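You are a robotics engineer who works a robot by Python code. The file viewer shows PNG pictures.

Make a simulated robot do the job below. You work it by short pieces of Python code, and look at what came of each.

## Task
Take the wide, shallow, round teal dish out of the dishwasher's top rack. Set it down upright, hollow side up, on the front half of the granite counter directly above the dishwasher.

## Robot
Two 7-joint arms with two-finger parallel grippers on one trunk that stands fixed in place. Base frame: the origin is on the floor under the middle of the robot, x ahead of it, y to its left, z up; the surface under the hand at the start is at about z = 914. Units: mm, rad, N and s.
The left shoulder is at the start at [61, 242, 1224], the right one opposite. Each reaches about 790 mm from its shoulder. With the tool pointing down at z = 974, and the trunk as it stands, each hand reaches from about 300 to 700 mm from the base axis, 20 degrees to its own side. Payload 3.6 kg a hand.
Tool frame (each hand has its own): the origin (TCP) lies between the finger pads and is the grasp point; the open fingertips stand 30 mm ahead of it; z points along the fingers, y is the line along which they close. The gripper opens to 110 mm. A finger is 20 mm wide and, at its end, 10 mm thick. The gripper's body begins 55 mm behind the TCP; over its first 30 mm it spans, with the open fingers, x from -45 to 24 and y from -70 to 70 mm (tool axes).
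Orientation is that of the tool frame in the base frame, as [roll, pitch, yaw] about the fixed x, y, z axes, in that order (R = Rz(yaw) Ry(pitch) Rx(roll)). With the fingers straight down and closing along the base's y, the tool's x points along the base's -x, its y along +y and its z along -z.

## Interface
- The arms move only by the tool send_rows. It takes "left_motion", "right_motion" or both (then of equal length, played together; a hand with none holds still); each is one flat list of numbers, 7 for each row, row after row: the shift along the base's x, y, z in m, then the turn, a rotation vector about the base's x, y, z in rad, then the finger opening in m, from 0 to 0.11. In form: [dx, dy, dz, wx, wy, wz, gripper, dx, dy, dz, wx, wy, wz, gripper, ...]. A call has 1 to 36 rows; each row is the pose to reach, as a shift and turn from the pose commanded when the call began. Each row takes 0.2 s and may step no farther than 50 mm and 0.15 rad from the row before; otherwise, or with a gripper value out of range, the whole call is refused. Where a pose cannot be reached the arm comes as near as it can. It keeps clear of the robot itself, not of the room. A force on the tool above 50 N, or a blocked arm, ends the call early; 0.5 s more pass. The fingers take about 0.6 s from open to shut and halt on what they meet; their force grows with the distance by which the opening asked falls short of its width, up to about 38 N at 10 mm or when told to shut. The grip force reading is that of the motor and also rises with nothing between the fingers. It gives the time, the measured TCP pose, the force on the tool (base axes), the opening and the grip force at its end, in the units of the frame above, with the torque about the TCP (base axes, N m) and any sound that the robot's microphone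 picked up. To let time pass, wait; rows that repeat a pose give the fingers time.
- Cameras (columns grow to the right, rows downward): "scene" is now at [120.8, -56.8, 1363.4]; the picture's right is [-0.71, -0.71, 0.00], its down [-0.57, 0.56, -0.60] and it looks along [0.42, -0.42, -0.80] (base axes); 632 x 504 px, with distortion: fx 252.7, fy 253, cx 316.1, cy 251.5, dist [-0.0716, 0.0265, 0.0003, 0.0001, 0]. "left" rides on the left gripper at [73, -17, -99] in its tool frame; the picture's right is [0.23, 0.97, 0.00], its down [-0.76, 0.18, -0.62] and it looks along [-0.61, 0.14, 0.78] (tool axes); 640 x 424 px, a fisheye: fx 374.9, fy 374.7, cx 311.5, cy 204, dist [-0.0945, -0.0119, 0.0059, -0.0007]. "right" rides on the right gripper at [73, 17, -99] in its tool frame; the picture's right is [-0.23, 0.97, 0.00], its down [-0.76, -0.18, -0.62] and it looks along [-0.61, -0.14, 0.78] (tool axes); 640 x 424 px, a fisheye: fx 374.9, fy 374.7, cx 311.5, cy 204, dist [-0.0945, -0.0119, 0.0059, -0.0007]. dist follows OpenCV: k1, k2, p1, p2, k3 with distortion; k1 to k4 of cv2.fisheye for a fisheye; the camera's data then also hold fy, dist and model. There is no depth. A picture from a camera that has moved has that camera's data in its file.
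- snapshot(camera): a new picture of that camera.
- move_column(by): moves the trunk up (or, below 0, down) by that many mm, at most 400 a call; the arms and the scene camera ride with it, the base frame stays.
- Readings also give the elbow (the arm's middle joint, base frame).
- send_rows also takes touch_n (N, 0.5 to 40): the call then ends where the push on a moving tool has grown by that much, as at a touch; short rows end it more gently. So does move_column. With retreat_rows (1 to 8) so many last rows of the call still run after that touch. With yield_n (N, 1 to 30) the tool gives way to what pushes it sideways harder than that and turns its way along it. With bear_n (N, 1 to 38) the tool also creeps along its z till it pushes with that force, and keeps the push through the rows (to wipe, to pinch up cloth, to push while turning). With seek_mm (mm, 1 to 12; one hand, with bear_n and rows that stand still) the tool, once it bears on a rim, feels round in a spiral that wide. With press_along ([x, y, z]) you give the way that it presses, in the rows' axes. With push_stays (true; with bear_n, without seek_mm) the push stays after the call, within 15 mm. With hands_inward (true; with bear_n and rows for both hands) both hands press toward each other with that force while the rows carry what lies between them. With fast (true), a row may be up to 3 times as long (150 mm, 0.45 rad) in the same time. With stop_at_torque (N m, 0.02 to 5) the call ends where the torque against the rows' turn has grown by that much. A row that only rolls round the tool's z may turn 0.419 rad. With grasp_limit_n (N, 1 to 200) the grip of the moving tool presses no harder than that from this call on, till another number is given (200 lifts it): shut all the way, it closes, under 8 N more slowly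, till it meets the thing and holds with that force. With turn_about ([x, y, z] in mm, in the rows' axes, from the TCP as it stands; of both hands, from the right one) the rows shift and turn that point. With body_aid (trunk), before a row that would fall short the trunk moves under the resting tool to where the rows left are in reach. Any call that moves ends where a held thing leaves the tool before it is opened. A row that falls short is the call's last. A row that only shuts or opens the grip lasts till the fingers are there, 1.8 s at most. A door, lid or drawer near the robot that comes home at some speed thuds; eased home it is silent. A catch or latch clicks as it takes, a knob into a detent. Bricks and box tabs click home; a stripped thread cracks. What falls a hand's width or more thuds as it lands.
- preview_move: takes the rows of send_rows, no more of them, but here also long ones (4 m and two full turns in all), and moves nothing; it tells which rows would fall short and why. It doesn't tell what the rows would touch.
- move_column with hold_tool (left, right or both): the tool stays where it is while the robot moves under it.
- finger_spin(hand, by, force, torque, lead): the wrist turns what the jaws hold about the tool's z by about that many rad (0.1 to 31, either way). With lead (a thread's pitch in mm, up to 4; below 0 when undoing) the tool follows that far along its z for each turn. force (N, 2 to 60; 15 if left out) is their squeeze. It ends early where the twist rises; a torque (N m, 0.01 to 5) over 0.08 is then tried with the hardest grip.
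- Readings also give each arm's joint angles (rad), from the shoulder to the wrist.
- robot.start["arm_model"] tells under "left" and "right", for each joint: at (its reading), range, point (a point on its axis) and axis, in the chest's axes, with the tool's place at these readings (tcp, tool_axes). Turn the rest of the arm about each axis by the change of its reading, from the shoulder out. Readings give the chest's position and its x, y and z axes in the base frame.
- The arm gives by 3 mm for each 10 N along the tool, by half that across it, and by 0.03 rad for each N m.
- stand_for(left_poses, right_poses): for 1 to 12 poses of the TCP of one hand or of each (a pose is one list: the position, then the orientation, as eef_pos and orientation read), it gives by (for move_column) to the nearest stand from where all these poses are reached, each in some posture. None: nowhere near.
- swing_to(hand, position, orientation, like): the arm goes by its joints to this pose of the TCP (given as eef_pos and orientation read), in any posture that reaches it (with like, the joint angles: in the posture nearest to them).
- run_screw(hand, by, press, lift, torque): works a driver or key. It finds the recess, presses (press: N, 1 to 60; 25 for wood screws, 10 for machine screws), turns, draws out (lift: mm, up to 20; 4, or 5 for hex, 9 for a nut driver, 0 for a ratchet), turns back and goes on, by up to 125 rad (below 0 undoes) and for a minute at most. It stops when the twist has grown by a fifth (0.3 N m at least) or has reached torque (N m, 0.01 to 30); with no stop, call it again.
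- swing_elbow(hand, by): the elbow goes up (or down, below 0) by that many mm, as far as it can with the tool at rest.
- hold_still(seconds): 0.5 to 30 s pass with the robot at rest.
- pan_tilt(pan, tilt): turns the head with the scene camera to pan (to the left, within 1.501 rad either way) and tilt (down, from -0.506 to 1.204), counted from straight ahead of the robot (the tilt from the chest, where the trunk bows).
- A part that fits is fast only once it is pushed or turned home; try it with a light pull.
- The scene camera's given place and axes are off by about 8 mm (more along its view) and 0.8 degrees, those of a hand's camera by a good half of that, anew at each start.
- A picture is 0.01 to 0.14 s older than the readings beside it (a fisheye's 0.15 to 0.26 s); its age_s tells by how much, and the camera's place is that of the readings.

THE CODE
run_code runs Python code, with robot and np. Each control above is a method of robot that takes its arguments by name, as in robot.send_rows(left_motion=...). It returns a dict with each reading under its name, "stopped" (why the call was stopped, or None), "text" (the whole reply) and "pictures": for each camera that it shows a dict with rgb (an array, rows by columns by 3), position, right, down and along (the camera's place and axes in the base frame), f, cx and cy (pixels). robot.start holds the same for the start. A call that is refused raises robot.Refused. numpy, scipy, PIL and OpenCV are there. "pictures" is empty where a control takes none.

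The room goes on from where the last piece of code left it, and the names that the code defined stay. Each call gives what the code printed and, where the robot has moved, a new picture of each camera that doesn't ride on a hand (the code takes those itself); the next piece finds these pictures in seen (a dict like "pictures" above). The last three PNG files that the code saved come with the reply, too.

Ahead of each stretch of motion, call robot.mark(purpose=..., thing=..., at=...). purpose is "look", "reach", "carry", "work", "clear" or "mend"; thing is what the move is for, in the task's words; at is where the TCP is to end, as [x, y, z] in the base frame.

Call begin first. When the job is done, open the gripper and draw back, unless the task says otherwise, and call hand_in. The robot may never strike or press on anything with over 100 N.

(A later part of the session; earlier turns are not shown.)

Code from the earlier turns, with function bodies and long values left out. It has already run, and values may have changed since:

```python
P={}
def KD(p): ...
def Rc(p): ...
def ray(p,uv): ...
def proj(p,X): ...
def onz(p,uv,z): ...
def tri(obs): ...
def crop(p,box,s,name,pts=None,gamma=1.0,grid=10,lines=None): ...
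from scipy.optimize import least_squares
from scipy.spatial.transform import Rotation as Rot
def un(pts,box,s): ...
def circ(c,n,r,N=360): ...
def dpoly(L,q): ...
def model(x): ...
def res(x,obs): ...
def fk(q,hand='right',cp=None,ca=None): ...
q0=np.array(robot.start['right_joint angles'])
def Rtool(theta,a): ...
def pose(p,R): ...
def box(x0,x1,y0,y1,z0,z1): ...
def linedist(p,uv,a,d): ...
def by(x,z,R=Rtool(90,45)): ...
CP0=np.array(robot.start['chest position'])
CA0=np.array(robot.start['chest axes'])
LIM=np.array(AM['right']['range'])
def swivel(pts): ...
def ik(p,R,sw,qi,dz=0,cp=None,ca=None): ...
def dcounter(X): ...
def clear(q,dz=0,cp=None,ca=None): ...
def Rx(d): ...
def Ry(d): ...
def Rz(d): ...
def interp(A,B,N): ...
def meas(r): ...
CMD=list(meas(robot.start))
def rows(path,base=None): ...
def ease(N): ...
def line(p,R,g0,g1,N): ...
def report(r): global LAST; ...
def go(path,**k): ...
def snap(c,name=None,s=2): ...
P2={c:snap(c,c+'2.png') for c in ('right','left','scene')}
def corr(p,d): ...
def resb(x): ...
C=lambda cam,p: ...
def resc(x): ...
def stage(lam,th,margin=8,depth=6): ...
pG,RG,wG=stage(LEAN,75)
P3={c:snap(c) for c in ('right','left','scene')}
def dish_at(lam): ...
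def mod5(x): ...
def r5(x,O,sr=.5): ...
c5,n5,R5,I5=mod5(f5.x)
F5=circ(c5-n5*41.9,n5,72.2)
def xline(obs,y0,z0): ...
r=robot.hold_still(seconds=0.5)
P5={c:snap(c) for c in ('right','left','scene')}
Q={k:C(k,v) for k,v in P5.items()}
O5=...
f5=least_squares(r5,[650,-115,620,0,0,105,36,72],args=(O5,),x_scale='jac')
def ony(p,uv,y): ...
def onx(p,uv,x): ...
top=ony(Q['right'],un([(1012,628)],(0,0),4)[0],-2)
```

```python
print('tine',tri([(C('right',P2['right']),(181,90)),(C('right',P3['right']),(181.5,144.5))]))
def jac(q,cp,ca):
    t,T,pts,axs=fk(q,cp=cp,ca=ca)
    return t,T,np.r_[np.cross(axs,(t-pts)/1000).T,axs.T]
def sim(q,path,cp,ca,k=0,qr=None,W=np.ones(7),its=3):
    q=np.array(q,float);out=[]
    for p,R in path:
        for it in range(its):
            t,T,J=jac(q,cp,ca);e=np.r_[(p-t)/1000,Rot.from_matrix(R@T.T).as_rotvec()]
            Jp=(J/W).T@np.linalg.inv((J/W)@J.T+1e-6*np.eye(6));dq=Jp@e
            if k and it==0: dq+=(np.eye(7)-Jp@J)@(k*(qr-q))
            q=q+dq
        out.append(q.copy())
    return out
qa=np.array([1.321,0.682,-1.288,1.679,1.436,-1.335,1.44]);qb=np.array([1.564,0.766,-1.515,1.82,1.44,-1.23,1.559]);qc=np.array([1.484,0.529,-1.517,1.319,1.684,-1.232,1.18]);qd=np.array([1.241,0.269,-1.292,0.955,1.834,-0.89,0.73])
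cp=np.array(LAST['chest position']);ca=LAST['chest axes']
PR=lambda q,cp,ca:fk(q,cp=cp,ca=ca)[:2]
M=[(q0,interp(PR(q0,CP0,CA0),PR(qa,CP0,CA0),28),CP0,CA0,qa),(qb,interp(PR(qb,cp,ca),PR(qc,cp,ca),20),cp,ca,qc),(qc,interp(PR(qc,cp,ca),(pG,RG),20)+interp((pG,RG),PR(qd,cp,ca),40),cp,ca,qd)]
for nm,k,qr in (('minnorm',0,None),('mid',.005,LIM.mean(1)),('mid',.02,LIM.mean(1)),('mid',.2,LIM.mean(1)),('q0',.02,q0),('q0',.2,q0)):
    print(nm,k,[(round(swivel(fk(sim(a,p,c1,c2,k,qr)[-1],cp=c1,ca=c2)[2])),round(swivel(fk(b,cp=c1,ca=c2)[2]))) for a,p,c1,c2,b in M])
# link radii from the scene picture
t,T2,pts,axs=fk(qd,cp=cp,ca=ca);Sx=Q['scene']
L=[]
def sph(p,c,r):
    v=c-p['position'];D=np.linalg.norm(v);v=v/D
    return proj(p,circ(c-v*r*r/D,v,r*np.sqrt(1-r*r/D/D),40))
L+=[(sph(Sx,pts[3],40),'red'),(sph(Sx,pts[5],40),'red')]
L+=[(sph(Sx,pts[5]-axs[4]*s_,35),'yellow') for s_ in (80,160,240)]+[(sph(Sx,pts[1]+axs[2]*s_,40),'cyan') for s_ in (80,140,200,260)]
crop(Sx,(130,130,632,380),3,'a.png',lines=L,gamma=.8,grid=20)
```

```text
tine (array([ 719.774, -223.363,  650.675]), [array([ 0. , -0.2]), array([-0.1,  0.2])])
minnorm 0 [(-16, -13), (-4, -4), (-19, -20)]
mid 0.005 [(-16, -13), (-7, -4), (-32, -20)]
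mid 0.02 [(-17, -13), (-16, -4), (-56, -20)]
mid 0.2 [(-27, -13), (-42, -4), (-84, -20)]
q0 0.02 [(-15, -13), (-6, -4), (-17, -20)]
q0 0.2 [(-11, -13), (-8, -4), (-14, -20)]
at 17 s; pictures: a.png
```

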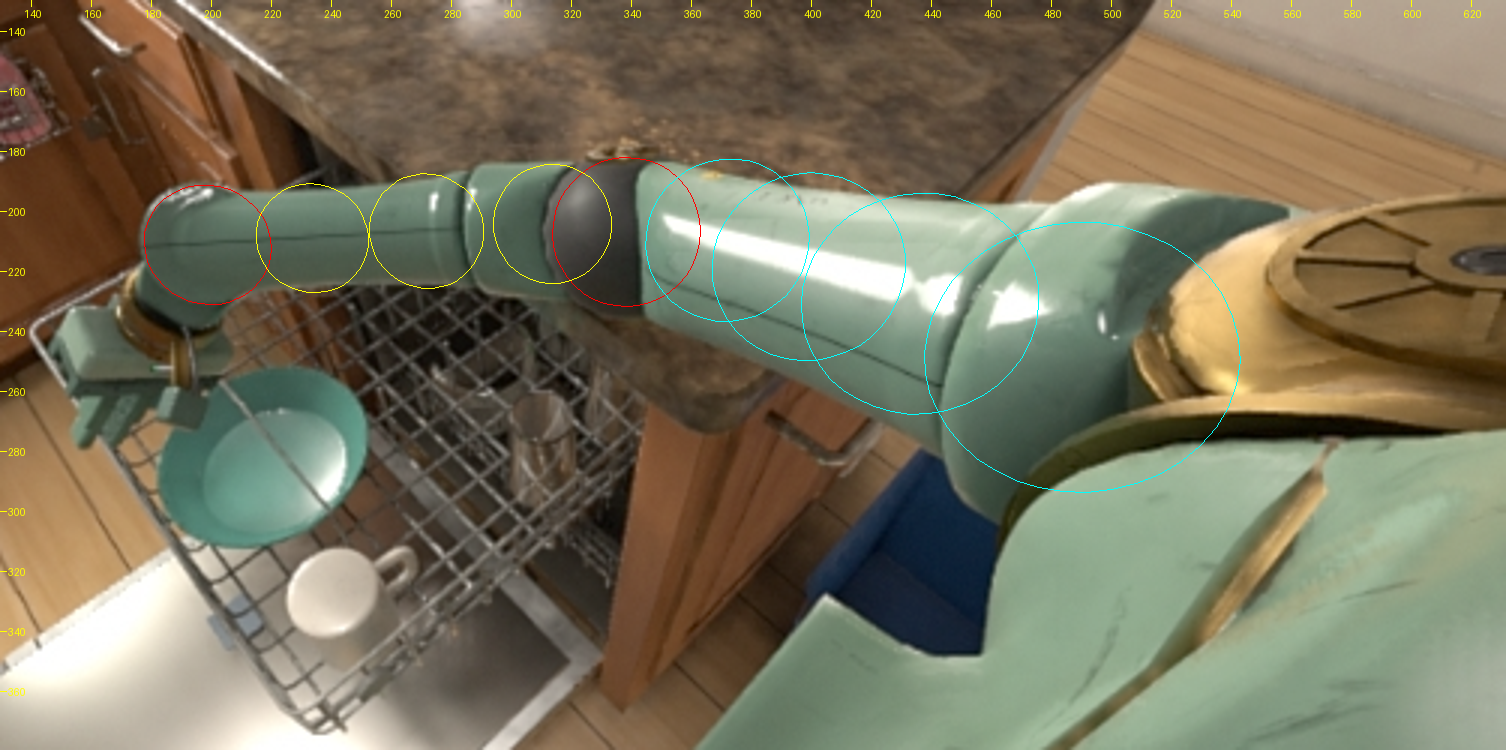

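```python
print('tine base',tri([(C('right',P2['right']),(173,50)),(C('right',P3['right']),(178,93))]))
print('tine2',tri([(C('right',P2['right']),(148,110)),(C('right',P3['right']),(140.5,165))]))
print('near tine',onz(C('right',P['right']),[(403,101.5)],651),onz(C('right',P['right']),[(394,87)],575))
pN,RN=meas(LAST);pr=Q['right'];o=RN.T@(pr['position']-pN);print('cam in tool',o)
def tl(uv,ax,val):
    d=RN.T@ray(pr,uv);return (o+d*(val-o[ax])/d[ax]).round(1)
print('bar',tl((86,297),2,-55),tl((553,226),2,-55),'if x=15',tl((86,297),0,15),tl((553,226),0,15))
print('step',tl((369,156),0,10),tl((244,179),0,10),'tip',tl((326,124),0,10),tl((350,121),0,10),tl((287,132),0,10),tl((267,137),0,10),'carr',tl((396,254),0,12),tl((213,276),0,12))
# rail: more views
print('rail',xline([(Q['right'],un([(5,593),(190,795),(390,988),(605,1160)],(0,0),4)),(Q['left'],un([(408,110),(385,255),(352,460),(347,520)],(140,0),6))],-118,660))
sh=lambda p,dy:dict(p,position=p['position']+[0,dy,0])
print('rail+start view',xline([(Q['right'],un([(5,593),(190,795),(390,988),(605,1160)],(0,0),4)),(sh(C('right',P['right']),-9.5),un([(277,300),(284,400),(288,490)],(400,0),5))],-118,660))
print('front+views',xline([(Q['right'],un([(727,10),(815,205),(925,440),(1025,650),(1200,975),(1252,1085)],(0,0),4)),(sh(C('right',P['right']),-9.5),[(510.5,70),(511,130)]),(sh(C('right',P3['right']),-9.5),un([(1006,10),(1013,200),(1015,400)],(100,0),3)),(Q['left'],un([(858,20),(785,340),(685,870),(632,1150)],(140,0),6))],-3,679))
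crop(P['right'],(360,0,540,240),5,'a.png',gamma=.7)
```

```text
tine base (array([ 699.375, -215.273,  598.972]), [array([ 0.3, -0.5]), array([-0.4,  0.6])])
tine2 (array([ 718.168, -266.015,  652.374]), [array([ 0. , -0.1]), array([-0. ,  0.1])])
near tine [ 600.573 -219.993  651.   ] [ 600.147 -221.973  575.   ]
cam in tool [ 75.595  15.607 -99.959]
bar [ 23.1 -55.9 -55. ] [ 22.9  54.4 -55. ] if x=15 [ 15. -67. -48.] [ 15.   60.3 -48.2]
step [10.  19.8  1.9] [ 10.  -22.8   2.8] tip [10.   6.6 30.3] [10.  16.  28.9] [10.  -9.1 30.3] [ 10.  -17.3  29.8] carr [ 12.   20.7 -43.3] [ 12.  -24.4 -41.4]
rail (array([-126.5,  637.6]), array([0.6, 0.9, 0.1, 0.2, 0. , 0.3, 0.4, 0. ]))
rail+start view (array([-119.7,  660.2]), array([0.6, 0.9, 0.1, 0.2, 0.3, 0. , 0.4]))
front+views (array([ -3.1, 678.2]), array([0.8, 0.9, 1.2, 1.7, 0.7, 0.4, 0.3, 0.9, 1.9, 0.9, 1.8, 1.2, 1.4, 1.9, 0.7]))
at 17 s; pictures: a.png
```

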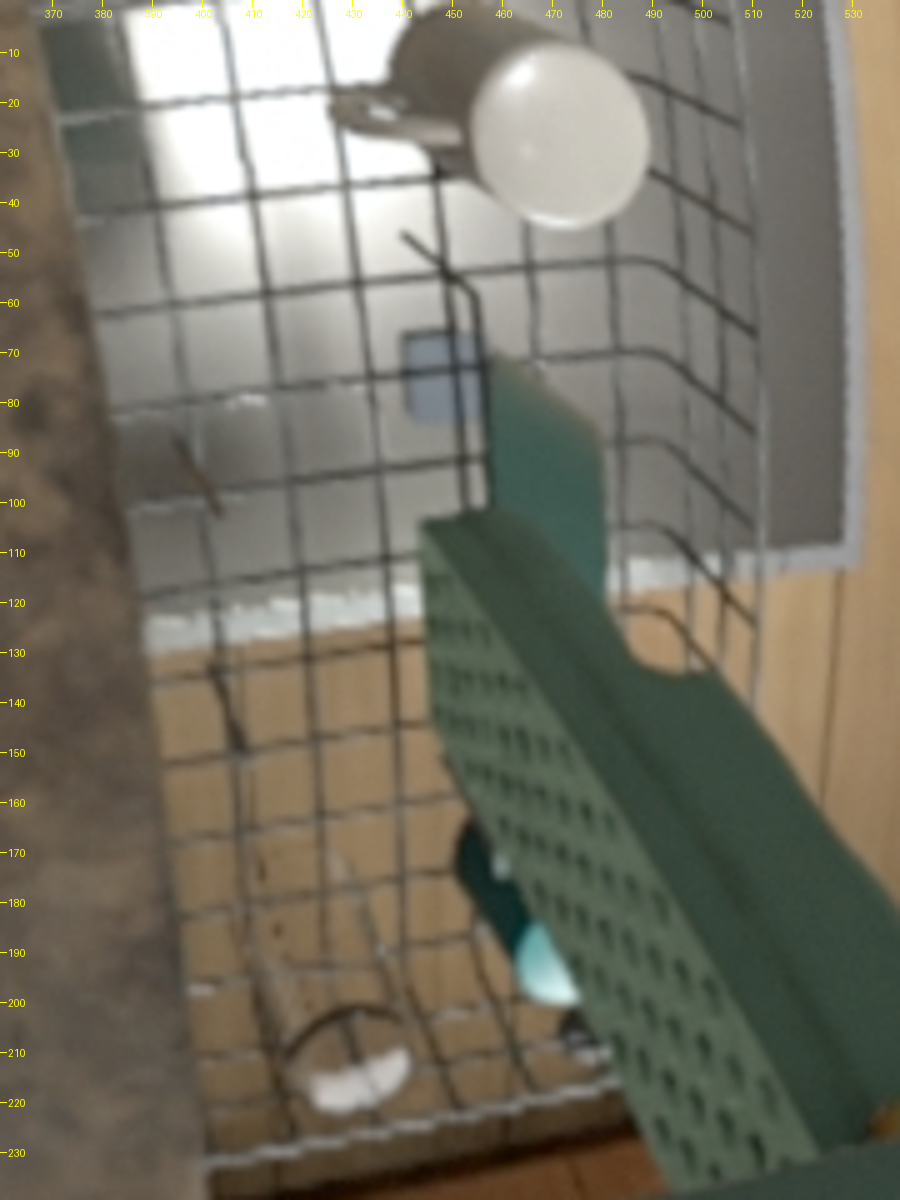

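```python
from scipy.optimize import minimize
G=dict(rail=(-121,656),front=(-2.5,675),floor=574.4,c=(651.8,-114.4))
PROF=np.array([(0,2),(69,2),(70,0),(74,0),(77,3),(91.5,20),(105.5,41),(104.5,43.5),(101.5,43.3),(87,22),(74,6),(0,6)],float)
def wires():
    xs=np.arange(480,830,3.);W={}
    W['rail']=np.c_[np.arange(522,791,3.),np.full(90,G['rail'][0]),np.full(90,G['rail'][1])]
    W['front']=np.concatenate([np.c_[xs,np.full(len(xs),G['front'][0]),np.full(len(xs),z)] for z in np.arange(G['front'][1],580,-8)])
    W['post']=np.array([[x,y,z] for x,y in ((522,-121),(790,-121),(595,-230),(715,-230)) for z in range(575,656,4)],float)
    W['mug']=np.array([[457+38*np.cos(t),-80+38*np.sin(t),z] for t in np.linspace(-2,2,30) for z in (600,630,664)])
    return W
WI=wires()
def d_dish(X,pd,Rd):
    L=(X-pd)@Rd;q=np.c_[np.hypot(L[:,0],L[:,1]),L[:,2]];k=(q[:,0]<150)&(q[:,1]>-45)&(q[:,1]<90)
    return dpoly(PROF,q[k]).min()-2.7 if k.any() else 40
def hboxes(w):
    b=[(-23,23,-57,57,-72,-55),(-25,25,-62,62,-103,-70),(-45,0,-20,20,-120,-68),(55,95,0,35,-122,-85)]
    for s_ in (1,-1):
        for hx,th,z0,z1 in ((10,10,2,30),(10,14.5,-43,2),(12,16,-55,-42)):
            a,c_=sorted((s_*w/2,s_*(w/2+th)));b.append((-hx,hx,a,c_,z0,z1))
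    return np.array(b,float)
def d_hand(X,p,R,w):
    L=(X-p)@R;b=hboxes(w);e=np.maximum(b[:,None,0::2]-L,L-b[:,None,1::2])
    return (np.linalg.norm(np.maximum(e,0),axis=2)+np.minimum(e.max(2),0)).min()-2.7
def hand_in_dish(phi,mu,depth=27,wall=37):
    al=np.radians(wall-mu);y=np.array([0,np.cos(al),-np.sin(al)]);z=np.array([0,-np.sin(al),-np.cos(al)])
    w=depth*np.tan(np.radians(mu))+2.3+2.3/np.cos(np.radians(mu))
    p=np.array([0,103.2,41.5])+y*(2.3-w/2)-z*(30-depth)
    return Rz(phi)@p,Rz(phi)@np.c_[np.cross(y,z),y,z],w
def lowest(pd,Rd):
    s_=np.hypot(Rd[2,0],Rd[2,1]);return pd[2]+(PROF[:,1]*Rd[2,2]-PROF[:,0]*s_).min()
def cl(pd,Rd,p,R,w):
    o={'d_'+k:round(d_dish(WI[k],pd,Rd),1) for k in ('rail','front','post')}
    o.update({'h_'+k:round(d_hand(WI[k],p,R,w),1) for k in ('rail','front','mug')});o['floor']=round(lowest(pd,Rd)-G['floor'],1);return {k:float(v) for k,v in o.items()}
def pivoted(phi,tau):
    c=np.array([*G['c'],G['floor']]);pv=c+Rz(phi)@[0,-74,0];Rd=Rz(phi)@Rx(tau)@Rz(-phi);return pv+Rd@(c-pv),Rd
for phi in (36,39,45):
  print('phi',phi)
  for tau,mu in ((0,43),(1.5,39),(3,33),(5,24),(7,15),(9,6),(10,0),(11,0)):
    pd,Rd=pivoted(phi,tau);ph,Rh,w=hand_in_dish(phi,mu);p=pd+Rd@ph;R=Rd@Rh
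    print(tau,mu,p.round(1),round(w,1),cl(pd,Rd,p,R,w),(p-190*R[:,2]).round())
```

```text
phi 36
0 43 [598.9 -41.6 617.5] 30.6 {'d_rail': 35.4, 'd_front': 4.6, 'd_post': 20.6, 'h_rail': 15.8, 'h_front': -1.4, 'h_mug': 40.7, 'floor': 0.0} [611. -58. 806.]
1.5 39 [598.5 -41.1 622.8] 27.1 {'d_rail': 32.0, 'd_front': 4.6, 'd_post': 20.1, 'h_rail': 22.7, 'h_front': 2.2, 'h_mug': 44.2, 'floor': 0.0} [605. -50. 812.]
3 33 [597.8 -40.1 628.3] 22.6 {'d_rail': 28.5, 'd_front': 6.2, 'd_post': 19.7, 'h_rail': 33.2, 'h_front': 4.6, 'h_mug': 46.4, 'floor': 0.0} [596. -37. 818.]
5 24 [597.  -38.9 635. ] 16.8 {'d_rail': 23.9, 'd_front': 7.3, 'd_post': 19.0, 'h_rail': 47.9, 'h_front': 2.2, 'h_mug': 47.9, 'floor': 0.0} [581. -18. 823.]
7 15 [596.5 -38.3 641. ] 11.9 {'d_rail': 19.3, 'd_front': 8.7, 'd_post': 18.3, 'h_rail': 58.8, 'h_front': 0.3, 'h_mug': 47.7, 'floor': 0.0} [568.   1. 825.]
9 6 [596.4 -38.1 646.4] 7.5 {'d_rail': 14.6, 'd_front': 10.8, 'd_post': 17.6, 'h_rail': 60.2, 'h_front': 0.6, 'h_mug': 46.0, 'floor': 0.0} [555.  19. 823.]
10 0 [596.2 -37.8 648.7] 4.6 {'d_rail': 12.3, 'd_front': 11.4, 'd_post': 17.0, 'h_rail': 61.2, 'h_front': 0.1, 'h_mug': 43.0, 'floor': 0.0} [545.  32. 818.]
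11 0 [596.9 -38.9 651.6] 4.6 {'d_rail': 9.9, 'd_front': 12.5, 'd_post': 16.4, 'h_rail': 59.5, 'h_front': 3.2, 'h_mug': 46.8, 'floor': 0.0} [548.  28. 822.]
phi 39
0 43 [595.2 -44.5 617.5] 30.6 {'d_rail': 35.4, 'd_front': 4.6, 'd_post': 20.6, 'h_rail': 14.3, 'h_front': -1.2, 'h_mug': 40.3, 'floor': 0.0} [608. -60. 806.]
1.5 39 [594.8 -44.  622.8] 27.1 {'d_rail': 31.9, 'd_front': 4.6, 'd_post': 20.2, 'h_rail': 21.4, 'h_front': 2.3, 'h_mug': 43.7, 'floor': 0.0} [602. -53. 812.]
3 33 [594.  -43.  628.3] 22.6 {'d_rail': 28.3, 'd_front': 6.2, 'd_post': 19.8, 'h_rail': 31.9, 'h_front': 4.6, 'h_mug': 46.1, 'floor': 0.0} [592. -40. 818.]
5 24 [593.1 -41.9 635. ] 16.8 {'d_rail': 23.6, 'd_front': 7.1, 'd_post': 19.1, 'h_rail': 46.6, 'h_front': 3.8, 'h_mug': 47.7, 'floor': 0.0} [576. -21. 823.]
7 15 [592.6 -41.3 641. ] 11.9 {'d_rail': 18.8, 'd_front': 8.5, 'd_post': 18.5, 'h_rail': 56.1, 'h_front': 1.7, 'h_mug': 47.4, 'floor': 0.0} [562.  -3. 825.]
9 6 [592.4 -41.1 646.4] 7.5 {'d_rail': 14.0, 'd_front': 10.7, 'd_post': 17.6, 'h_rail': 57.4, 'h_front': 0.1, 'h_mug': 45.4, 'floor': 0.0} [548.  14. 823.]
10 0 [592.2 -40.8 648.7] 4.6 {'d_rail': 11.6, 'd_front': 11.1, 'd_post': 17.0, 'h_rail': 58.7, 'h_front': -2.0, 'h_mug': 41.9, 'floor': 0.0} [538.  26. 818.]
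11 0 [593.1 -41.9 651.6] 4.6 {'d_rail': 9.2, 'd_front': 12.1, 'd_post': 16.5, 'h_rail': 57.0, 'h_front': 0.8, 'h_mug': 46.0, 'floor': 0.0} [541.  23. 822.]
phi 45
0 43 [588.2 -50.8 617.5] 30.6 {'d_rail': 35.4, 'd_front': 4.6, 'd_post': 20.6, 'h_rail': 11.5, 'h_front': -0.1, 'h_mug': 40.7, 'floor': 0.0} [602. -65. 806.]
1.5 39 [587.7 -50.3 622.8] 27.1 {'d_rail': 31.7, 'd_front': 4.5, 'd_post': 20.3, 'h_rail': 19.1, 'h_front': 2.9, 'h_mug': 43.7, 'floor': 0.0} [596. -59. 812.]
3 33 [586.9 -49.5 628.3] 22.6 {'d_rail': 27.9, 'd_front': 6.2, 'd_post': 20.0, 'h_rail': 29.6, 'h_front': 4.6, 'h_mug': 46.0, 'floor': 0.0} [585. -47. 818.]
5 24 [585.9 -48.5 635. ] 16.8 {'d_rail': 22.9, 'd_front': 6.7, 'd_post': 19.4, 'h_rail': 44.1, 'h_front': 3.9, 'h_mug': 47.6, 'floor': 0.0} [567. -30. 823.]
7 15 [585.3 -47.9 641. ] 11.9 {'d_rail': 17.8, 'd_front': 8.2, 'd_post': 19.0, 'h_rail': 50.3, 'h_front': 1.8, 'h_mug': 47.4, 'floor': 0.0} [551. -13. 825.]
9 6 [585.1 -47.7 646.4] 7.5 {'d_rail': 12.8, 'd_front': 9.9, 'd_post': 17.7, 'h_rail': 51.2, 'h_front': -1.3, 'h_mug': 45.5, 'floor': 0.0} [535.   3. 823.]
10 0 [584.9 -47.5 648.7] 4.6 {'d_rail': 10.3, 'd_front': 10.5, 'd_post': 17.1, 'h_rail': 52.6, 'h_front': -4.8, 'h_mug': 41.9, 'floor': 0.0} [524.  14. 818.]
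11 0 [585.8 -48.4 651.6] 4.6 {'d_rail': 7.7, 'd_front': 11.2, 'd_post': 16.6, 'h_rail': 51.5, 'h_front': -1.6, 'h_mug': 46.0, 'floor': 0.0} [527.  10. 822.]
at 17 s; pictures: none, as the robot has not moved
```

```python
PH0,PH1,TAU1,MU0=39,24,13,43
def st1(s_,depth=26):
    phi=PH0+(PH1-PH0)*s_;tau=TAU1*s_;mu=MU0*(1-s_**1.35)
    pd,Rd=pivoted(phi-6*s_,tau);pd=pd+[0,-3*s_,0];ph,Rh,w=hand_in_dish(phi,mu,depth)
    return pd,Rd,pd+Rd@ph,Rd@Rh,w
for s_ in np.linspace(0,1,9):
    a=st1(s_);print(round(s_,2),a[2].round(1),round(a[4],1),cl(*a),(a[2]-190*a[3][:,2]).round())
GH=hand_in_dish(PH1,0,26)
def rigid(x,y,z,tx,ty=0):
    Rd=Ry(ty)@Rx(tx);pd=np.array([x,y,z],float);return pd,Rd,pd+Rd@GH[0],Rd@GH[1],5
def best_y(tx,h,x=654,ty=0):
    z=G['floor']+h-lowest(np.zeros(3),Ry(ty)@Rx(tx));ys=np.arange(-130,60,1.)
    sc=[min(v for k,v in cl(*rigid(x,y,z,tx,ty)).items() if k!='floor') for y in ys[:110]]
    i=int(np.argmax(sc));ok=ys[:110][np.array(sc)>2];return ys[i],z,sc[i],(ok.min(),ok.max()) if len(ok) else None
print(st1(1)[0],Rot.from_matrix(st1(1)[1]).as_euler('xyz',degrees=True))
for tx,h in ((15,3),(20,3),(25,3),(30,3),(35,3),(40,4),(45,8),(50,15),(52,35),(52,60),(52,85),(45,30),(45,60)):
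    y,z,sc,ok=best_y(tx,h);a=rigid(654,y,z,tx);print(tx,h,y,round(z,1),ok,cl(*a),a[2].round(),(a[2]-190*a[3][:,2]).round())
```

```text
0.0 [595.  -44.2 618.6] 29.7 {'d_rail': 35.4, 'd_front': 4.6, 'd_post': 20.6, 'h_rail': 15.2, 'h_front': -0.2, 'h_mug': 41.2, 'floor': 0.0} [607. -60. 808.]
0.12 [597.3 -42.9 623.9] 27.5 {'d_rail': 31.7, 'd_front': 5.1, 'd_post': 19.8, 'h_rail': 20.6, 'h_front': 4.3, 'h_mug': 46.0, 'floor': 0.0} [607. -56. 813.]
0.25 [599.5 -41.3 629.4] 24.3 {'d_rail': 28.1, 'd_front': 6.9, 'd_post': 18.8, 'h_rail': 28.6, 'h_front': 7.9, 'h_mug': 50.0, 'floor': 0.0} [604. -49. 819.]
0.38 [601.7 -39.7 634.9] 21.0 {'d_rail': 24.7, 'd_front': 8.5, 'd_post': 17.8, 'h_rail': 37.8, 'h_front': 5.7, 'h_mug': 53.6, 'floor': 0.0} [600. -38. 825.]
0.5 [603.9 -38.3 640.2] 17.6 {'d_rail': 21.6, 'd_front': 10.3, 'd_post': 16.7, 'h_rail': 47.5, 'h_front': 5.2, 'h_mug': 56.6, 'floor': 0.0} [595. -27. 830.]
0.62 [606.2 -37.1 645.2] 14.3 {'d_rail': 18.6, 'd_front': 12.8, 'd_post': 15.5, 'h_rail': 57.5, 'h_front': 4.2, 'h_mug': 59.1, 'floor': 0.0} [590. -13. 833.]
0.75 [608.5 -36.1 649.9] 11.1 {'d_rail': 15.7, 'd_front': 14.6, 'd_post': 14.2, 'h_rail': 60.0, 'h_front': 3.0, 'h_mug': 61.4, 'floor': 0.0} [586.   2. 835.]
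0.88 [610.9 -35.4 654.3] 7.9 {'d_rail': 13.0, 'd_front': 17.2, 'd_post': 12.9, 'h_rail': 62.3, 'h_front': 2.2, 'h_mug': 63.7, 'floor': 0.0} [582.  18. 834.]
1.0 [613.4 -34.8 658.2] 4.6 {'d_rail': 10.5, 'd_front': 19.9, 'd_post': 11.5, 'h_rail': 61.5, 'h_front': 1.9, 'h_mug': 66.0, 'floor': 0.0} [578.  34. 832.]
[ 652.386 -119.204  591.046] [12.384  3.986  0.433]
15 3 -121.0 596.6 (np.float64(-129.0), np.float64(-114.0)) {'d_rail': 11.3, 'd_front': 24.7, 'd_post': 9.3, 'h_rail': 56.4, 'h_front': 9.2, 'h_mug': 60.8, 'floor': 3.0} [611. -39. 665.] [565.  22. 838.]
20 3 -109.0 602.7 (np.float64(-126.0), np.float64(-102.0)) {'d_rail': 8.0, 'd_front': 18.8, 'd_post': 19.0, 'h_rail': 62.5, 'h_front': 8.8, 'h_mug': 74.1, 'floor': 3.0} [611. -34. 678.] [565.  13. 856.]
25 3 -95.0 608.7 (np.float64(-108.0), np.float64(-89.0)) {'d_rail': 7.7, 'd_front': 13.7, 'd_post': 24.1, 'h_rail': 72.2, 'h_front': 8.3, 'h_mug': 87.0, 'floor': 3.0} [611. -26. 690.] [565.   4. 872.]
30 3 -87.0 614.4 (np.float64(-96.0), np.float64(-82.0)) {'d_rail': 6.9, 'd_front': 12.8, 'd_post': 24.7, 'h_rail': 76.7, 'h_front': 7.6, 'h_mug': 96.9, 'floor': 3.0} [611. -26. 701.] [565. -11. 885.]
35 3 -78.0 619.8 (np.float64(-88.0), np.float64(-70.0)) {'d_rail': 8.2, 'd_front': 10.6, 'd_post': 25.7, 'h_rail': 82.7, 'h_front': 8.7, 'h_mug': 105.7, 'floor': 3.0} [611. -25. 712.] [565. -26. 896.]
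40 4 -71.0 626.0 (np.float64(-81.0), np.float64(-65.0)) {'d_rail': 9.0, 'd_front': 8.9, 'd_post': 26.9, 'h_rail': 87.2, 'h_front': 17.0, 'h_mug': 113.3, 'floor': 4.0} [611. -26. 722.] [565. -43. 906.]
45 8 -62.0 634.7 (np.float64(-74.0), np.float64(-50.0)) {'d_rail': 10.6, 'd_front': 10.9, 'd_post': 29.3, 'h_rail': 95.0, 'h_front': 27.8, 'h_mug': 122.0, 'floor': 8.0} [611. -25. 735.] [565. -59. 916.]
50 15 -49.0 646.6 (np.float64(-65.0), np.float64(-33.0)) {'d_rail': 15.0, 'd_front': 14.7, 'd_post': 34.5, 'h_rail': 108.2, 'h_front': 42.2, 'h_mug': 132.8, 'floor': 15.0} [611. -21. 749.] [565. -70. 927.]
52 35 -31.0 669.2 (np.float64(-130.0), np.float64(-21.0)) {'d_rail': 16.6, 'd_front': 16.2, 'd_post': 44.5, 'h_rail': 134.3, 'h_front': 62.3, 'h_mug': 149.7, 'floor': 35.0} [611.  -7. 773.] [565. -62. 948.]
52 60 -119.0 694.2 (np.float64(-130.0), np.float64(-21.0)) {'d_rail': 19.2, 'd_front': 40.0, 'd_post': 19.4, 'h_rail': 107.5, 'h_front': 117.5, 'h_mug': 149.8, 'floor': 60.0} [611. -95. 798.] [ 565. -150.  973.]
52 85 -113.0 719.2 (np.float64(-130.0), np.float64(-21.0)) {'d_rail': 29.9, 'd_front': 40.0, 'd_post': 30.0, 'h_rail': 133.2, 'h_front': 134.9, 'h_mug': 168.1, 'floor': 85.0} [611. -89. 823.] [ 565. -144.  998.]
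45 30 -40.0 656.7 (np.float64(-130.0), np.float64(-28.0)) {'d_rail': 10.6, 'd_front': 10.9, 'd_post': 39.0, 'h_rail': 125.1, 'h_front': 47.0, 'h_mug': 142.5, 'floor': 30.0} [611.  -3. 757.] [565. -37. 938.]
45 60 -117.0 686.7 (np.float64(-130.0), np.float64(-21.0)) {'d_rail': 16.2, 'd_front': 40.0, 'd_post': 16.8, 'h_rail': 100.1, 'h_front': 100.5, 'h_mug': 141.5, 'floor': 60.0} [611. -80. 787.] [ 565. -114.  968.]
at 17 s; pictures: none, as the robot has not moved
```

```python
def margin(q,cp,ca):
    t,T,pts,axs=fk(q,cp=cp,ca=ca);s_=np.linspace(0,280,29)
    a=(dcounter(pts[5]-np.outer(s_,axs[4]))-np.interp(s_,[0,40,170,210,280],[42,32,33,39,41])).min()
    b=dcounter(pts[3])[0]-45
    c_=(dcounter(pts[1]+np.outer(s_,axs[2]))-np.interp(s_,[0,110,130,280],[65,55,45,42])).min()
    return round(min(a,b,c_))
def chest(dz):
    pit=0.198+dz*-0.00125;return np.array([71.9-0.42*dz,-0.5,1136+dz]),[[np.cos(pit),0,-np.sin(pit)],[0,1,0],[np.sin(pit),0,np.cos(pit)]]
KEY=[(653.5,-116,3,16.5,2),(654,-109,3,20,0.5),(654,-96,3,25,0),(654,-87,3,30,0),(654,-78,3,35,0),(654,-71,4,40,0),(654,-62,8,45,0),(654,-49,17,49,0),(654,-34,35,50,0),(654,-30,60,50,0),(654,-32,95,48,0)]
def keypose(k):
    x,y,h,tx,ty=k;return rigid(x,y,G['floor']+h-lowest(np.zeros(3),Ry(ty)@Rx(tx)),tx,ty)
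for k in KEY[-4:]+KEY[:1]: print(k,cl(*keypose(k)))
pg,Rg=st1(0)[2:4]
def show(tag,qs,cp,ca,step=1):
    print(tag,[(round(swivel(fk(q,cp=cp,ca=ca)[2])),margin(q,cp,ca)) for q in qs[::step]+[qs[-1]]],qs[-1].round(2),'lim' if any(((q<LIM[:,0])|(q>LIM[:,1])).any() for q in qs) else '')
qn=np.array(LAST['right_joint angles']);DZ=-60
c0_,a0_=chest(0);c1_,a1_=chest(DZ)
ppre=pg+[0,0,100]
for swa in (-20,15):
    q1,_=ik(*CMD,swa,qn,cp=c0_,ca=a0_)
    show('to pre %d'%swa,sim(q1,interp(CMD,(ppre+[0,0,-DZ],Rg),16),c0_,a0_),c0_,a0_,2)
ext=[st1(s_)[2:4] for s_ in np.linspace(0,1,9)]+[keypose(k)[2:4] for k in KEY]
for sw in (-15,0,15,30,45):
    q,e=ik(ppre,Rg,sw,qn,cp=c1_,ca=a1_);qs=sim(q,interp((ppre,Rg),(pg,Rg),10),c1_,a1_);print(sw);show('  down',[q]+qs,c1_,a1_,3)
    show('  out',sim(qs[-1],ext,c1_,a1_),c1_,a1_,2)
```

```text
(654, -49, 17, 49, 0) {'d_rail': 13.7, 'd_front': 14.4, 'd_post': 34.5, 'h_rail': 109.5, 'h_front': 42.2, 'h_mug': 134.1, 'floor': 17.0}
(654, -34, 35, 50, 0) {'d_rail': 13.6, 'd_front': 16.1, 'd_post': 42.6, 'h_rail': 131.9, 'h_front': 59.1, 'h_mug': 147.9, 'floor': 35.0}
(654, -30, 60, 50, 0) {'d_rail': 0.6, 'd_front': 29.1, 'd_post': 40.0, 'h_rail': 151.0, 'h_front': 83.5, 'h_mug': 162.6, 'floor': 60.0}
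(654, -32, 95, 48, 0) {'d_rail': 13.0, 'd_front': 40.0, 'd_post': 40.0, 'h_rail': 174.8, 'h_front': 115.6, 'h_mug': 183.4, 'floor': 95.0}
(653.5, -116, 3, 16.5, 2) {'d_rail': 6.9, 'd_front': 21.3, 'd_post': 13.3, 'h_rail': 59.1, 'h_front': 8.6, 'h_mug': 71.4, 'floor': 3.0}
to pre -20 [(-19, 10), (-18, 20), (-16, 30), (-15, 39), (-13, 48), (-12, 57), (-10, 65), (-9, 72), (-8, 75)] [ 1.44  0.08 -1.53  0.84  1.91 -1.62  0.56] 
to pre 15 [(16, 60), (18, 72), (19, 83), (21, 94), (23, 105), (24, 115), (26, 124), (28, 134), (28, 139)] [ 1.68  0.01 -2.13  0.84  2.38 -1.29  0.39] 
-15
  down [(-15, -9), (-16, -15), (-17, -8), (-17, 0), (-18, 6)] [ 1.31 -0.   -1.43  0.66  1.66 -1.46  0.4 ] 
  out [(-18, 6), (-16, 6), (-13, 14), (-10, 32), (-7, 64), (-8, 26), (-10, 3), (-12, -13), (-14, -11), (-14, 13), (-13, 36)] [ 1.59  0.25 -1.41  1.41  1.64 -1.56  1.29] 
0
  down [(0, 25), (-1, 10), (-2, 3), (-3, 10), (-3, 15)] [ 1.39 -0.   -1.67  0.66  1.85 -1.36  0.39] 
  out [(-3, 15), (-1, 18), (3, 31), (7, 51), (10, 79), (11, 58), (9, 44), (6, 35), (3, 34), (3, 63), (4, 88)] [ 1.78  0.26 -1.69  1.41  1.75 -1.32  1.26] 
15
  down [(15, 59), (14, 43), (13, 30), (12, 25), (12, 28)] [ 1.46 -0.02 -1.92  0.66  2.06 -1.25  0.35] 
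  out [(12, 28), (14, 35), (19, 53), (24, 77), (27, 97), (30, 97), (28, 92), (24, 83), (21, 79), (21, 110), (22, 120)] [ 1.97  0.21 -1.98  1.41  1.89 -1.07  1.2 ] 
30
  down [(30, 91), (29, 74), (28, 60), (27, 48), (26, 47)] [ 1.53 -0.06 -2.16  0.66  2.28 -1.15  0.29] 
  out [(26, 47), (29, 59), (35, 82), (41, 102), (45, 107), (49, 116), (47, 121), (44, 123), (40, 123), (39, 132), (39, 137)] [ 2.14  0.11 -2.25  1.41  2.08 -0.82  1.08] 
45
  down [(45, 118), (44, 103), (43, 86), (42, 73), (41, 70)] [ 1.59 -0.11 -2.4   0.66  2.53 -1.06  0.2 ] 
  out [(41, 70), (45, 82), (51, 105), (58, 113), (63, 115), (67, 129), (66, 134), (62, 136), (57, 137), (55, 142), (55, 146)] [ 2.26 -0.02 -2.47  1.41  2.34 -0.63  0.89] lim
at 17 s; pictures: none, as the robot has not moved
```

```python
robot.mark(purpose='mend',thing='teal dish',at=[float(v) for v in pg.round()])
path=line([pg[0],pg[1],800],Rg,13,42,9)
print(robot.preview_move(right_motion=rows(path))['text'])
r=go(path)
def arm(r=None):
    r=r or LAST;return np.array(r['right_joint angles']),np.array(r['chest position']),r['chest axes']
print('margin',margin(*arm()))
P6={c:snap(c) for c in ('right','left','scene')}
if margin(*arm())>60:
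    r=robot.move_column(by=-62,hold_tool='right');report(r);print('margin',margin(*arm()))
P7={c:snap(c,c+'7.png') for c in ('right','left','scene')}
```

```text
every row is in reach
Traceback (most recent call last):
  File "code25", line 5, in <module>
    r=go(path)
  File "code8", line 19, in go
    r=robot.send_rows(right_motion=rows(path),**k)
Refused: row 4 steps farther than a row can; nothing moved
at 17 s; pictures: scene
```

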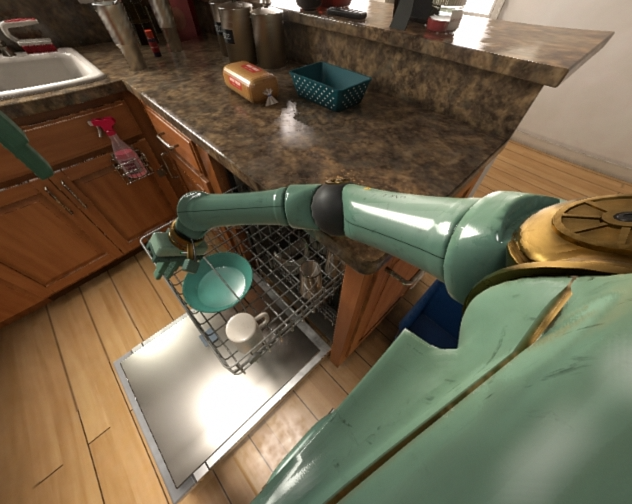

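```python
path=line([pg[0],pg[1],800],Rg,13,42,13)
r=go(path)
def arm(r=None):
    r=r or LAST;return np.array(r['right_joint angles']),np.array(r['chest position']),r['chest axes']
print('margin',margin(*arm()))
P6={c:snap(c) for c in ('right','left','scene')}
if margin(*arm())>60:
    r=robot.move_column(by=-62,hold_tool='right');report(r);print('margin',margin(*arm()))
P7={c:snap(c,c+'7.png') for c in ('right','left','scene')}
```

```text
t: 20.4
left_eef_pos: [473.8, 48.2, 1167.2]
right_eef_pos: [596.1, -44.6, 798.5]
right_orientation: [3.037, 0.0, -2.463]
right_wrist_force: [-0.8, 0.8, 0.1]
right_ft_torque: [0.0, 0.01, 0.05]
right_width: 41.1
right_gripper_force: 0.0
right_joint angles: [1.491, 0.103, -1.55, 0.892, 1.96, -1.649, 0.604]
right_elbow: [394.5, -244.5, 1045.5]
right joints allow a turn about the tool's z of: [2.793, -3.665]
trunk travel left (down, up): [-249.0, 514.0]
chest position: [72.1, -0.5, 1135.8]
chest axes: [[0.9802, 0.0, -0.1981], [0.0, 1.0, -0.0002], [0.1981, 0.0001, 0.9802]]
head pan, tilt: [-0.782, 0.929]
swivel -6 axis clearance (128, 231)
margin 87
t: 22.1
left_eef_pos: [475.4, 49.5, 1104.9]
right_eef_pos: [595.4, -44.8, 800.3]
right_orientation: [3.037, 0.002, -2.463]
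right_wrist_force: [0.4, 0.0, -0.5]
right_ft_torque: [0.01, -0.02, -0.01]
right_width: 41.1
right_gripper_force: 0.1
right_joint angles: [1.667, 0.218, -1.543, 1.183, 2.065, -1.768, 0.827]
right_elbow: [423.7, -280.1, 1013.5]
trunk travel left (down, up): [-187.0, 576.0]
chest position: [96.1, -1.0, 1073.7]
chest axes: [[0.9635, 0.0, -0.2676], [0.0, 1.0, 0.0], [0.2676, 0.0, 0.9635]]
head pan, tilt: [-0.782, 0.929]
swivel -5 axis clearance (96, 231)
margin 55
at 22 s; pictures: scene, right7.png, left7.png, scene7.png
```

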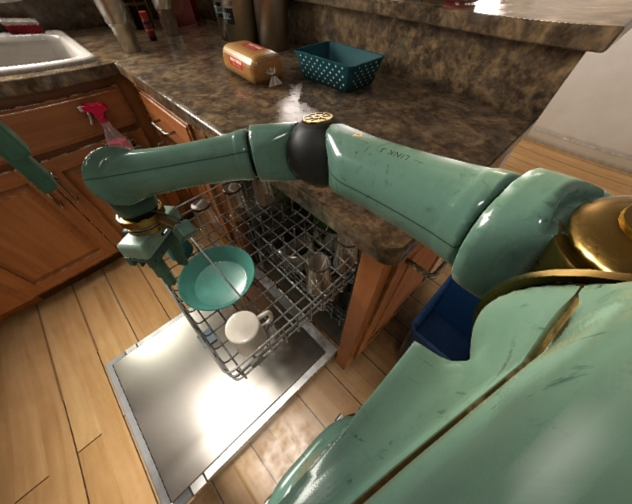

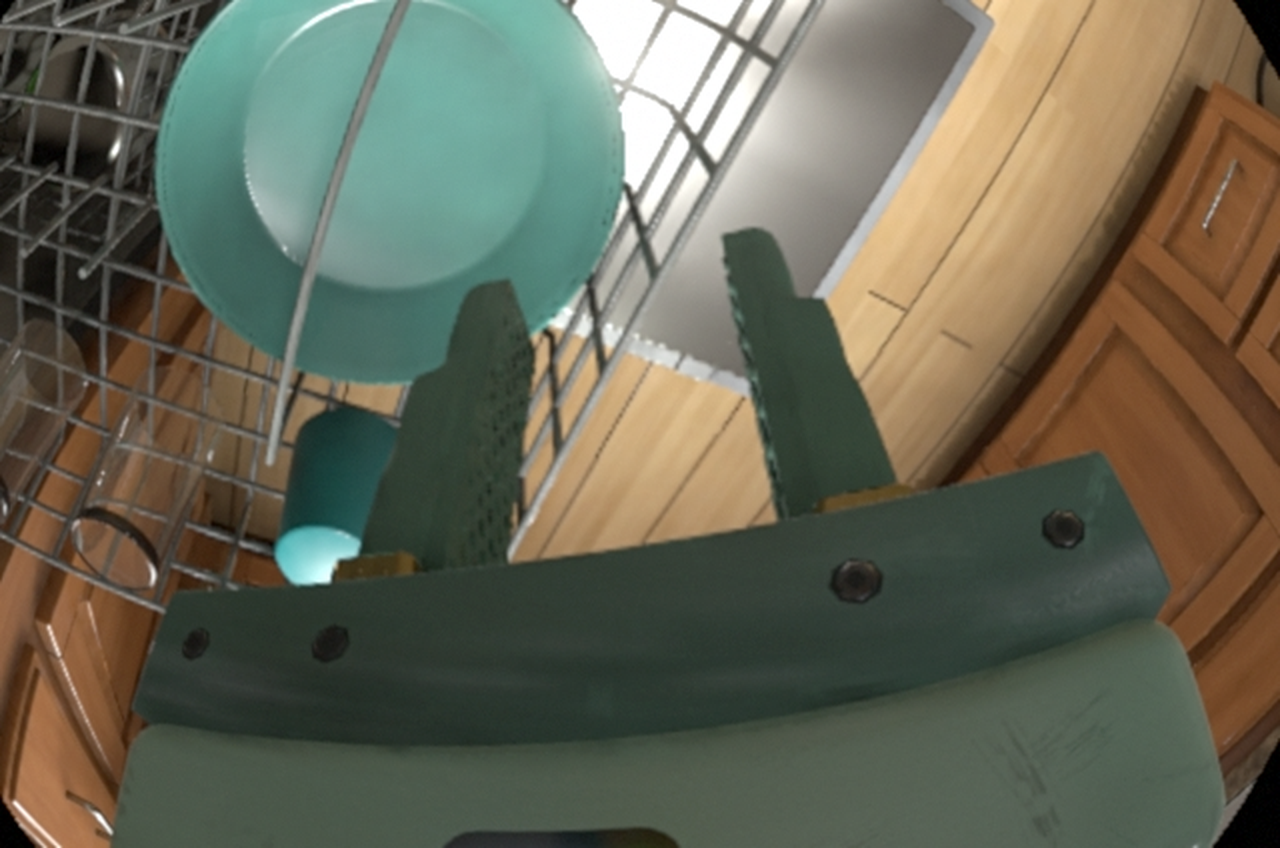

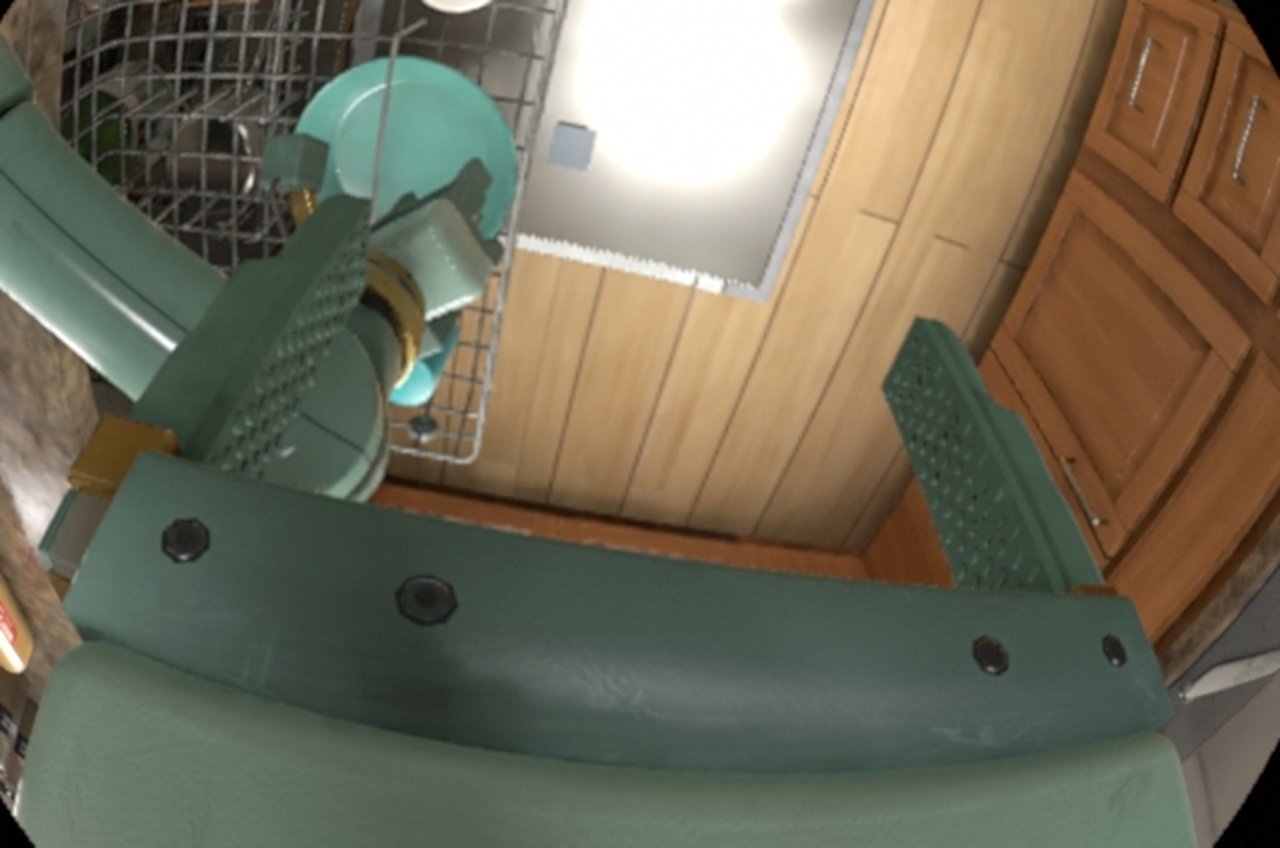

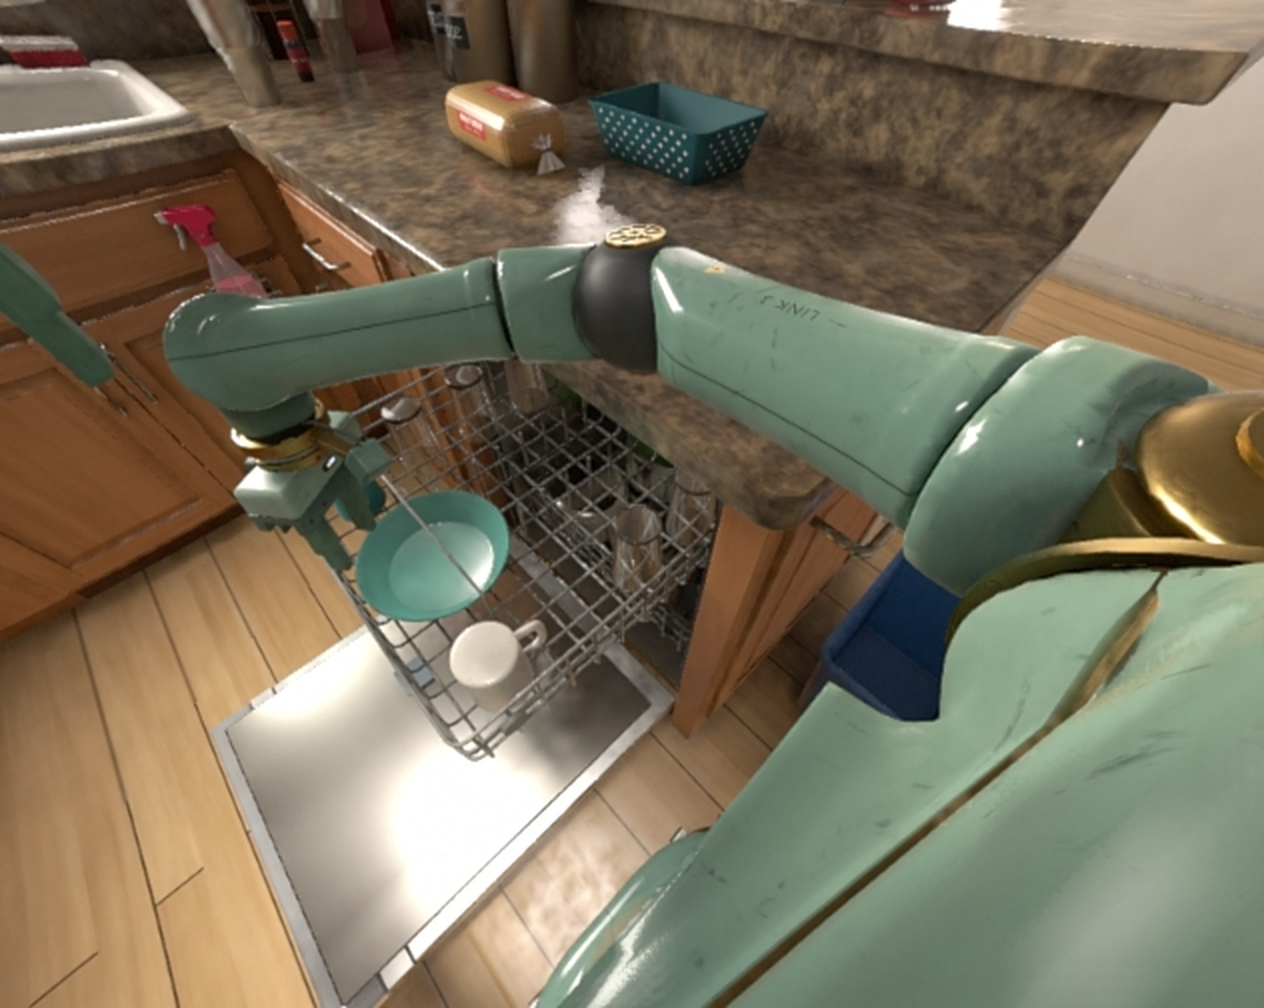

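```python
r=robot.swing_elbow(hand='right',by=75);report(r);CMD[:]=meas(r)
path=line([pg[0],pg[1],685],Rg,42,42,9)
q,cp,ca=arm();qs=sim(q,[p[:2] for p in path]+[(pg,Rg)],cp,ca);show('down',qs,cp,ca,2)
print(robot.preview_move(right_motion=rows(path+[(pg,Rg,42)]+[(*e,5) for e in ext]))['text'])
assert min(margin(x,cp,ca) for x in qs)>20
r=go(path);print('margin',margin(*arm()))
P8={c:snap(c) for c in ('right','left','scene')}
def overlay(pc,pd,Rd,name,bx=(0,0,640,330),sc=2):
    xs=np.linspace(522,790,40);n=Rd[:,2]
    L=[(proj(pc,circ(pd+41.7*n,n,105.5)),'red'),(proj(pc,circ(pd+6*n,n,74)),'red'),(proj(pc,np.c_[xs,0*xs+G['rail'][0],0*xs+G['rail'][1]]),'yellow'),(proj(pc,np.c_[xs,0*xs+G['front'][0],0*xs+G['front'][1]]),'yellow')]
    crop(pc,bx,sc,name,lines=L,gamma=.75,grid=20)
pd0,Rd0=pivoted(0,0)
overlay(C('right',P7['right']),pd0,Rd0,'a.png',(0,0,460,310),3)
overlay(C('right',P8['right']),pd0,Rd0,'b.png')
overlay(C('left',P8['left']),pd0,Rd0,'c.png',(120,0,320,240),5)
```

```text
t: 23.3
left_eef_pos: [476.5, 48.1, 1104.8]
right_eef_pos: [595.8, -44.5, 799.1]
right_orientation: [3.036, 0.0, -2.463]
right_wrist_force: [-0.3, -1.4, 0.5]
right_ft_torque: [0.05, 0.01, 0.03]
right_width: 41.1
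right_gripper_force: 0.1
right_joint angles: [1.944, 0.155, -2.042, 1.183, 2.354, -1.382, 0.621]
right_elbow: [426.1, -263.2, 1087.2]
trunk travel left (down, up): [-187.0, 576.0]
chest position: [96.6, -1.1, 1074.1]
chest axes: [[0.9635, 0.0, -0.2676], [0.0001, 1.0, 0.0001], [0.2676, -0.0002, 0.9635]]
head pan, tilt: [-0.782, 0.929]
swivel 25 axis clearance (167, 231)
down [(25, 116), (25, 109), (24, 86), (24, 67), (23, 60), (20, 38)] [ 1.51 -0.04 -2.06  0.66  2.19 -1.19  0.32] 
every row is in reach
t: 25.5
left_eef_pos: [476.4, 48.4, 1104.9]
right_eef_pos: [596.3, -44.7, 685.3]
right_orientation: [3.036, 0.0, -2.463]
right_wrist_force: [-1.0, -0.2, -0.9]
right_ft_torque: [-0.02, -0.01, 0.04]
right_width: 41.1
right_gripper_force: 0.0
right_joint angles: [1.696, 0.066, -2.082, 0.955, 2.224, -1.23, 0.476]
right_elbow: [425.3, -236.1, 1007.4]
right joints allow a turn about the tool's z of: [2.793, -3.491]
trunk travel left (down, up): [-187.0, 576.0]
chest position: [96.5, -0.9, 1074.2]
chest axes: [[0.9636, 0.0, -0.2675], [0.0, 1.0, -0.0001], [0.2675, 0.0001, 0.9636]]
head pan, tilt: [-0.782, 0.929]
swivel 24 axis clearance (101, 227)
margin 61
at 25 s; pictures: scene, a.png, b.png, c.png
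```

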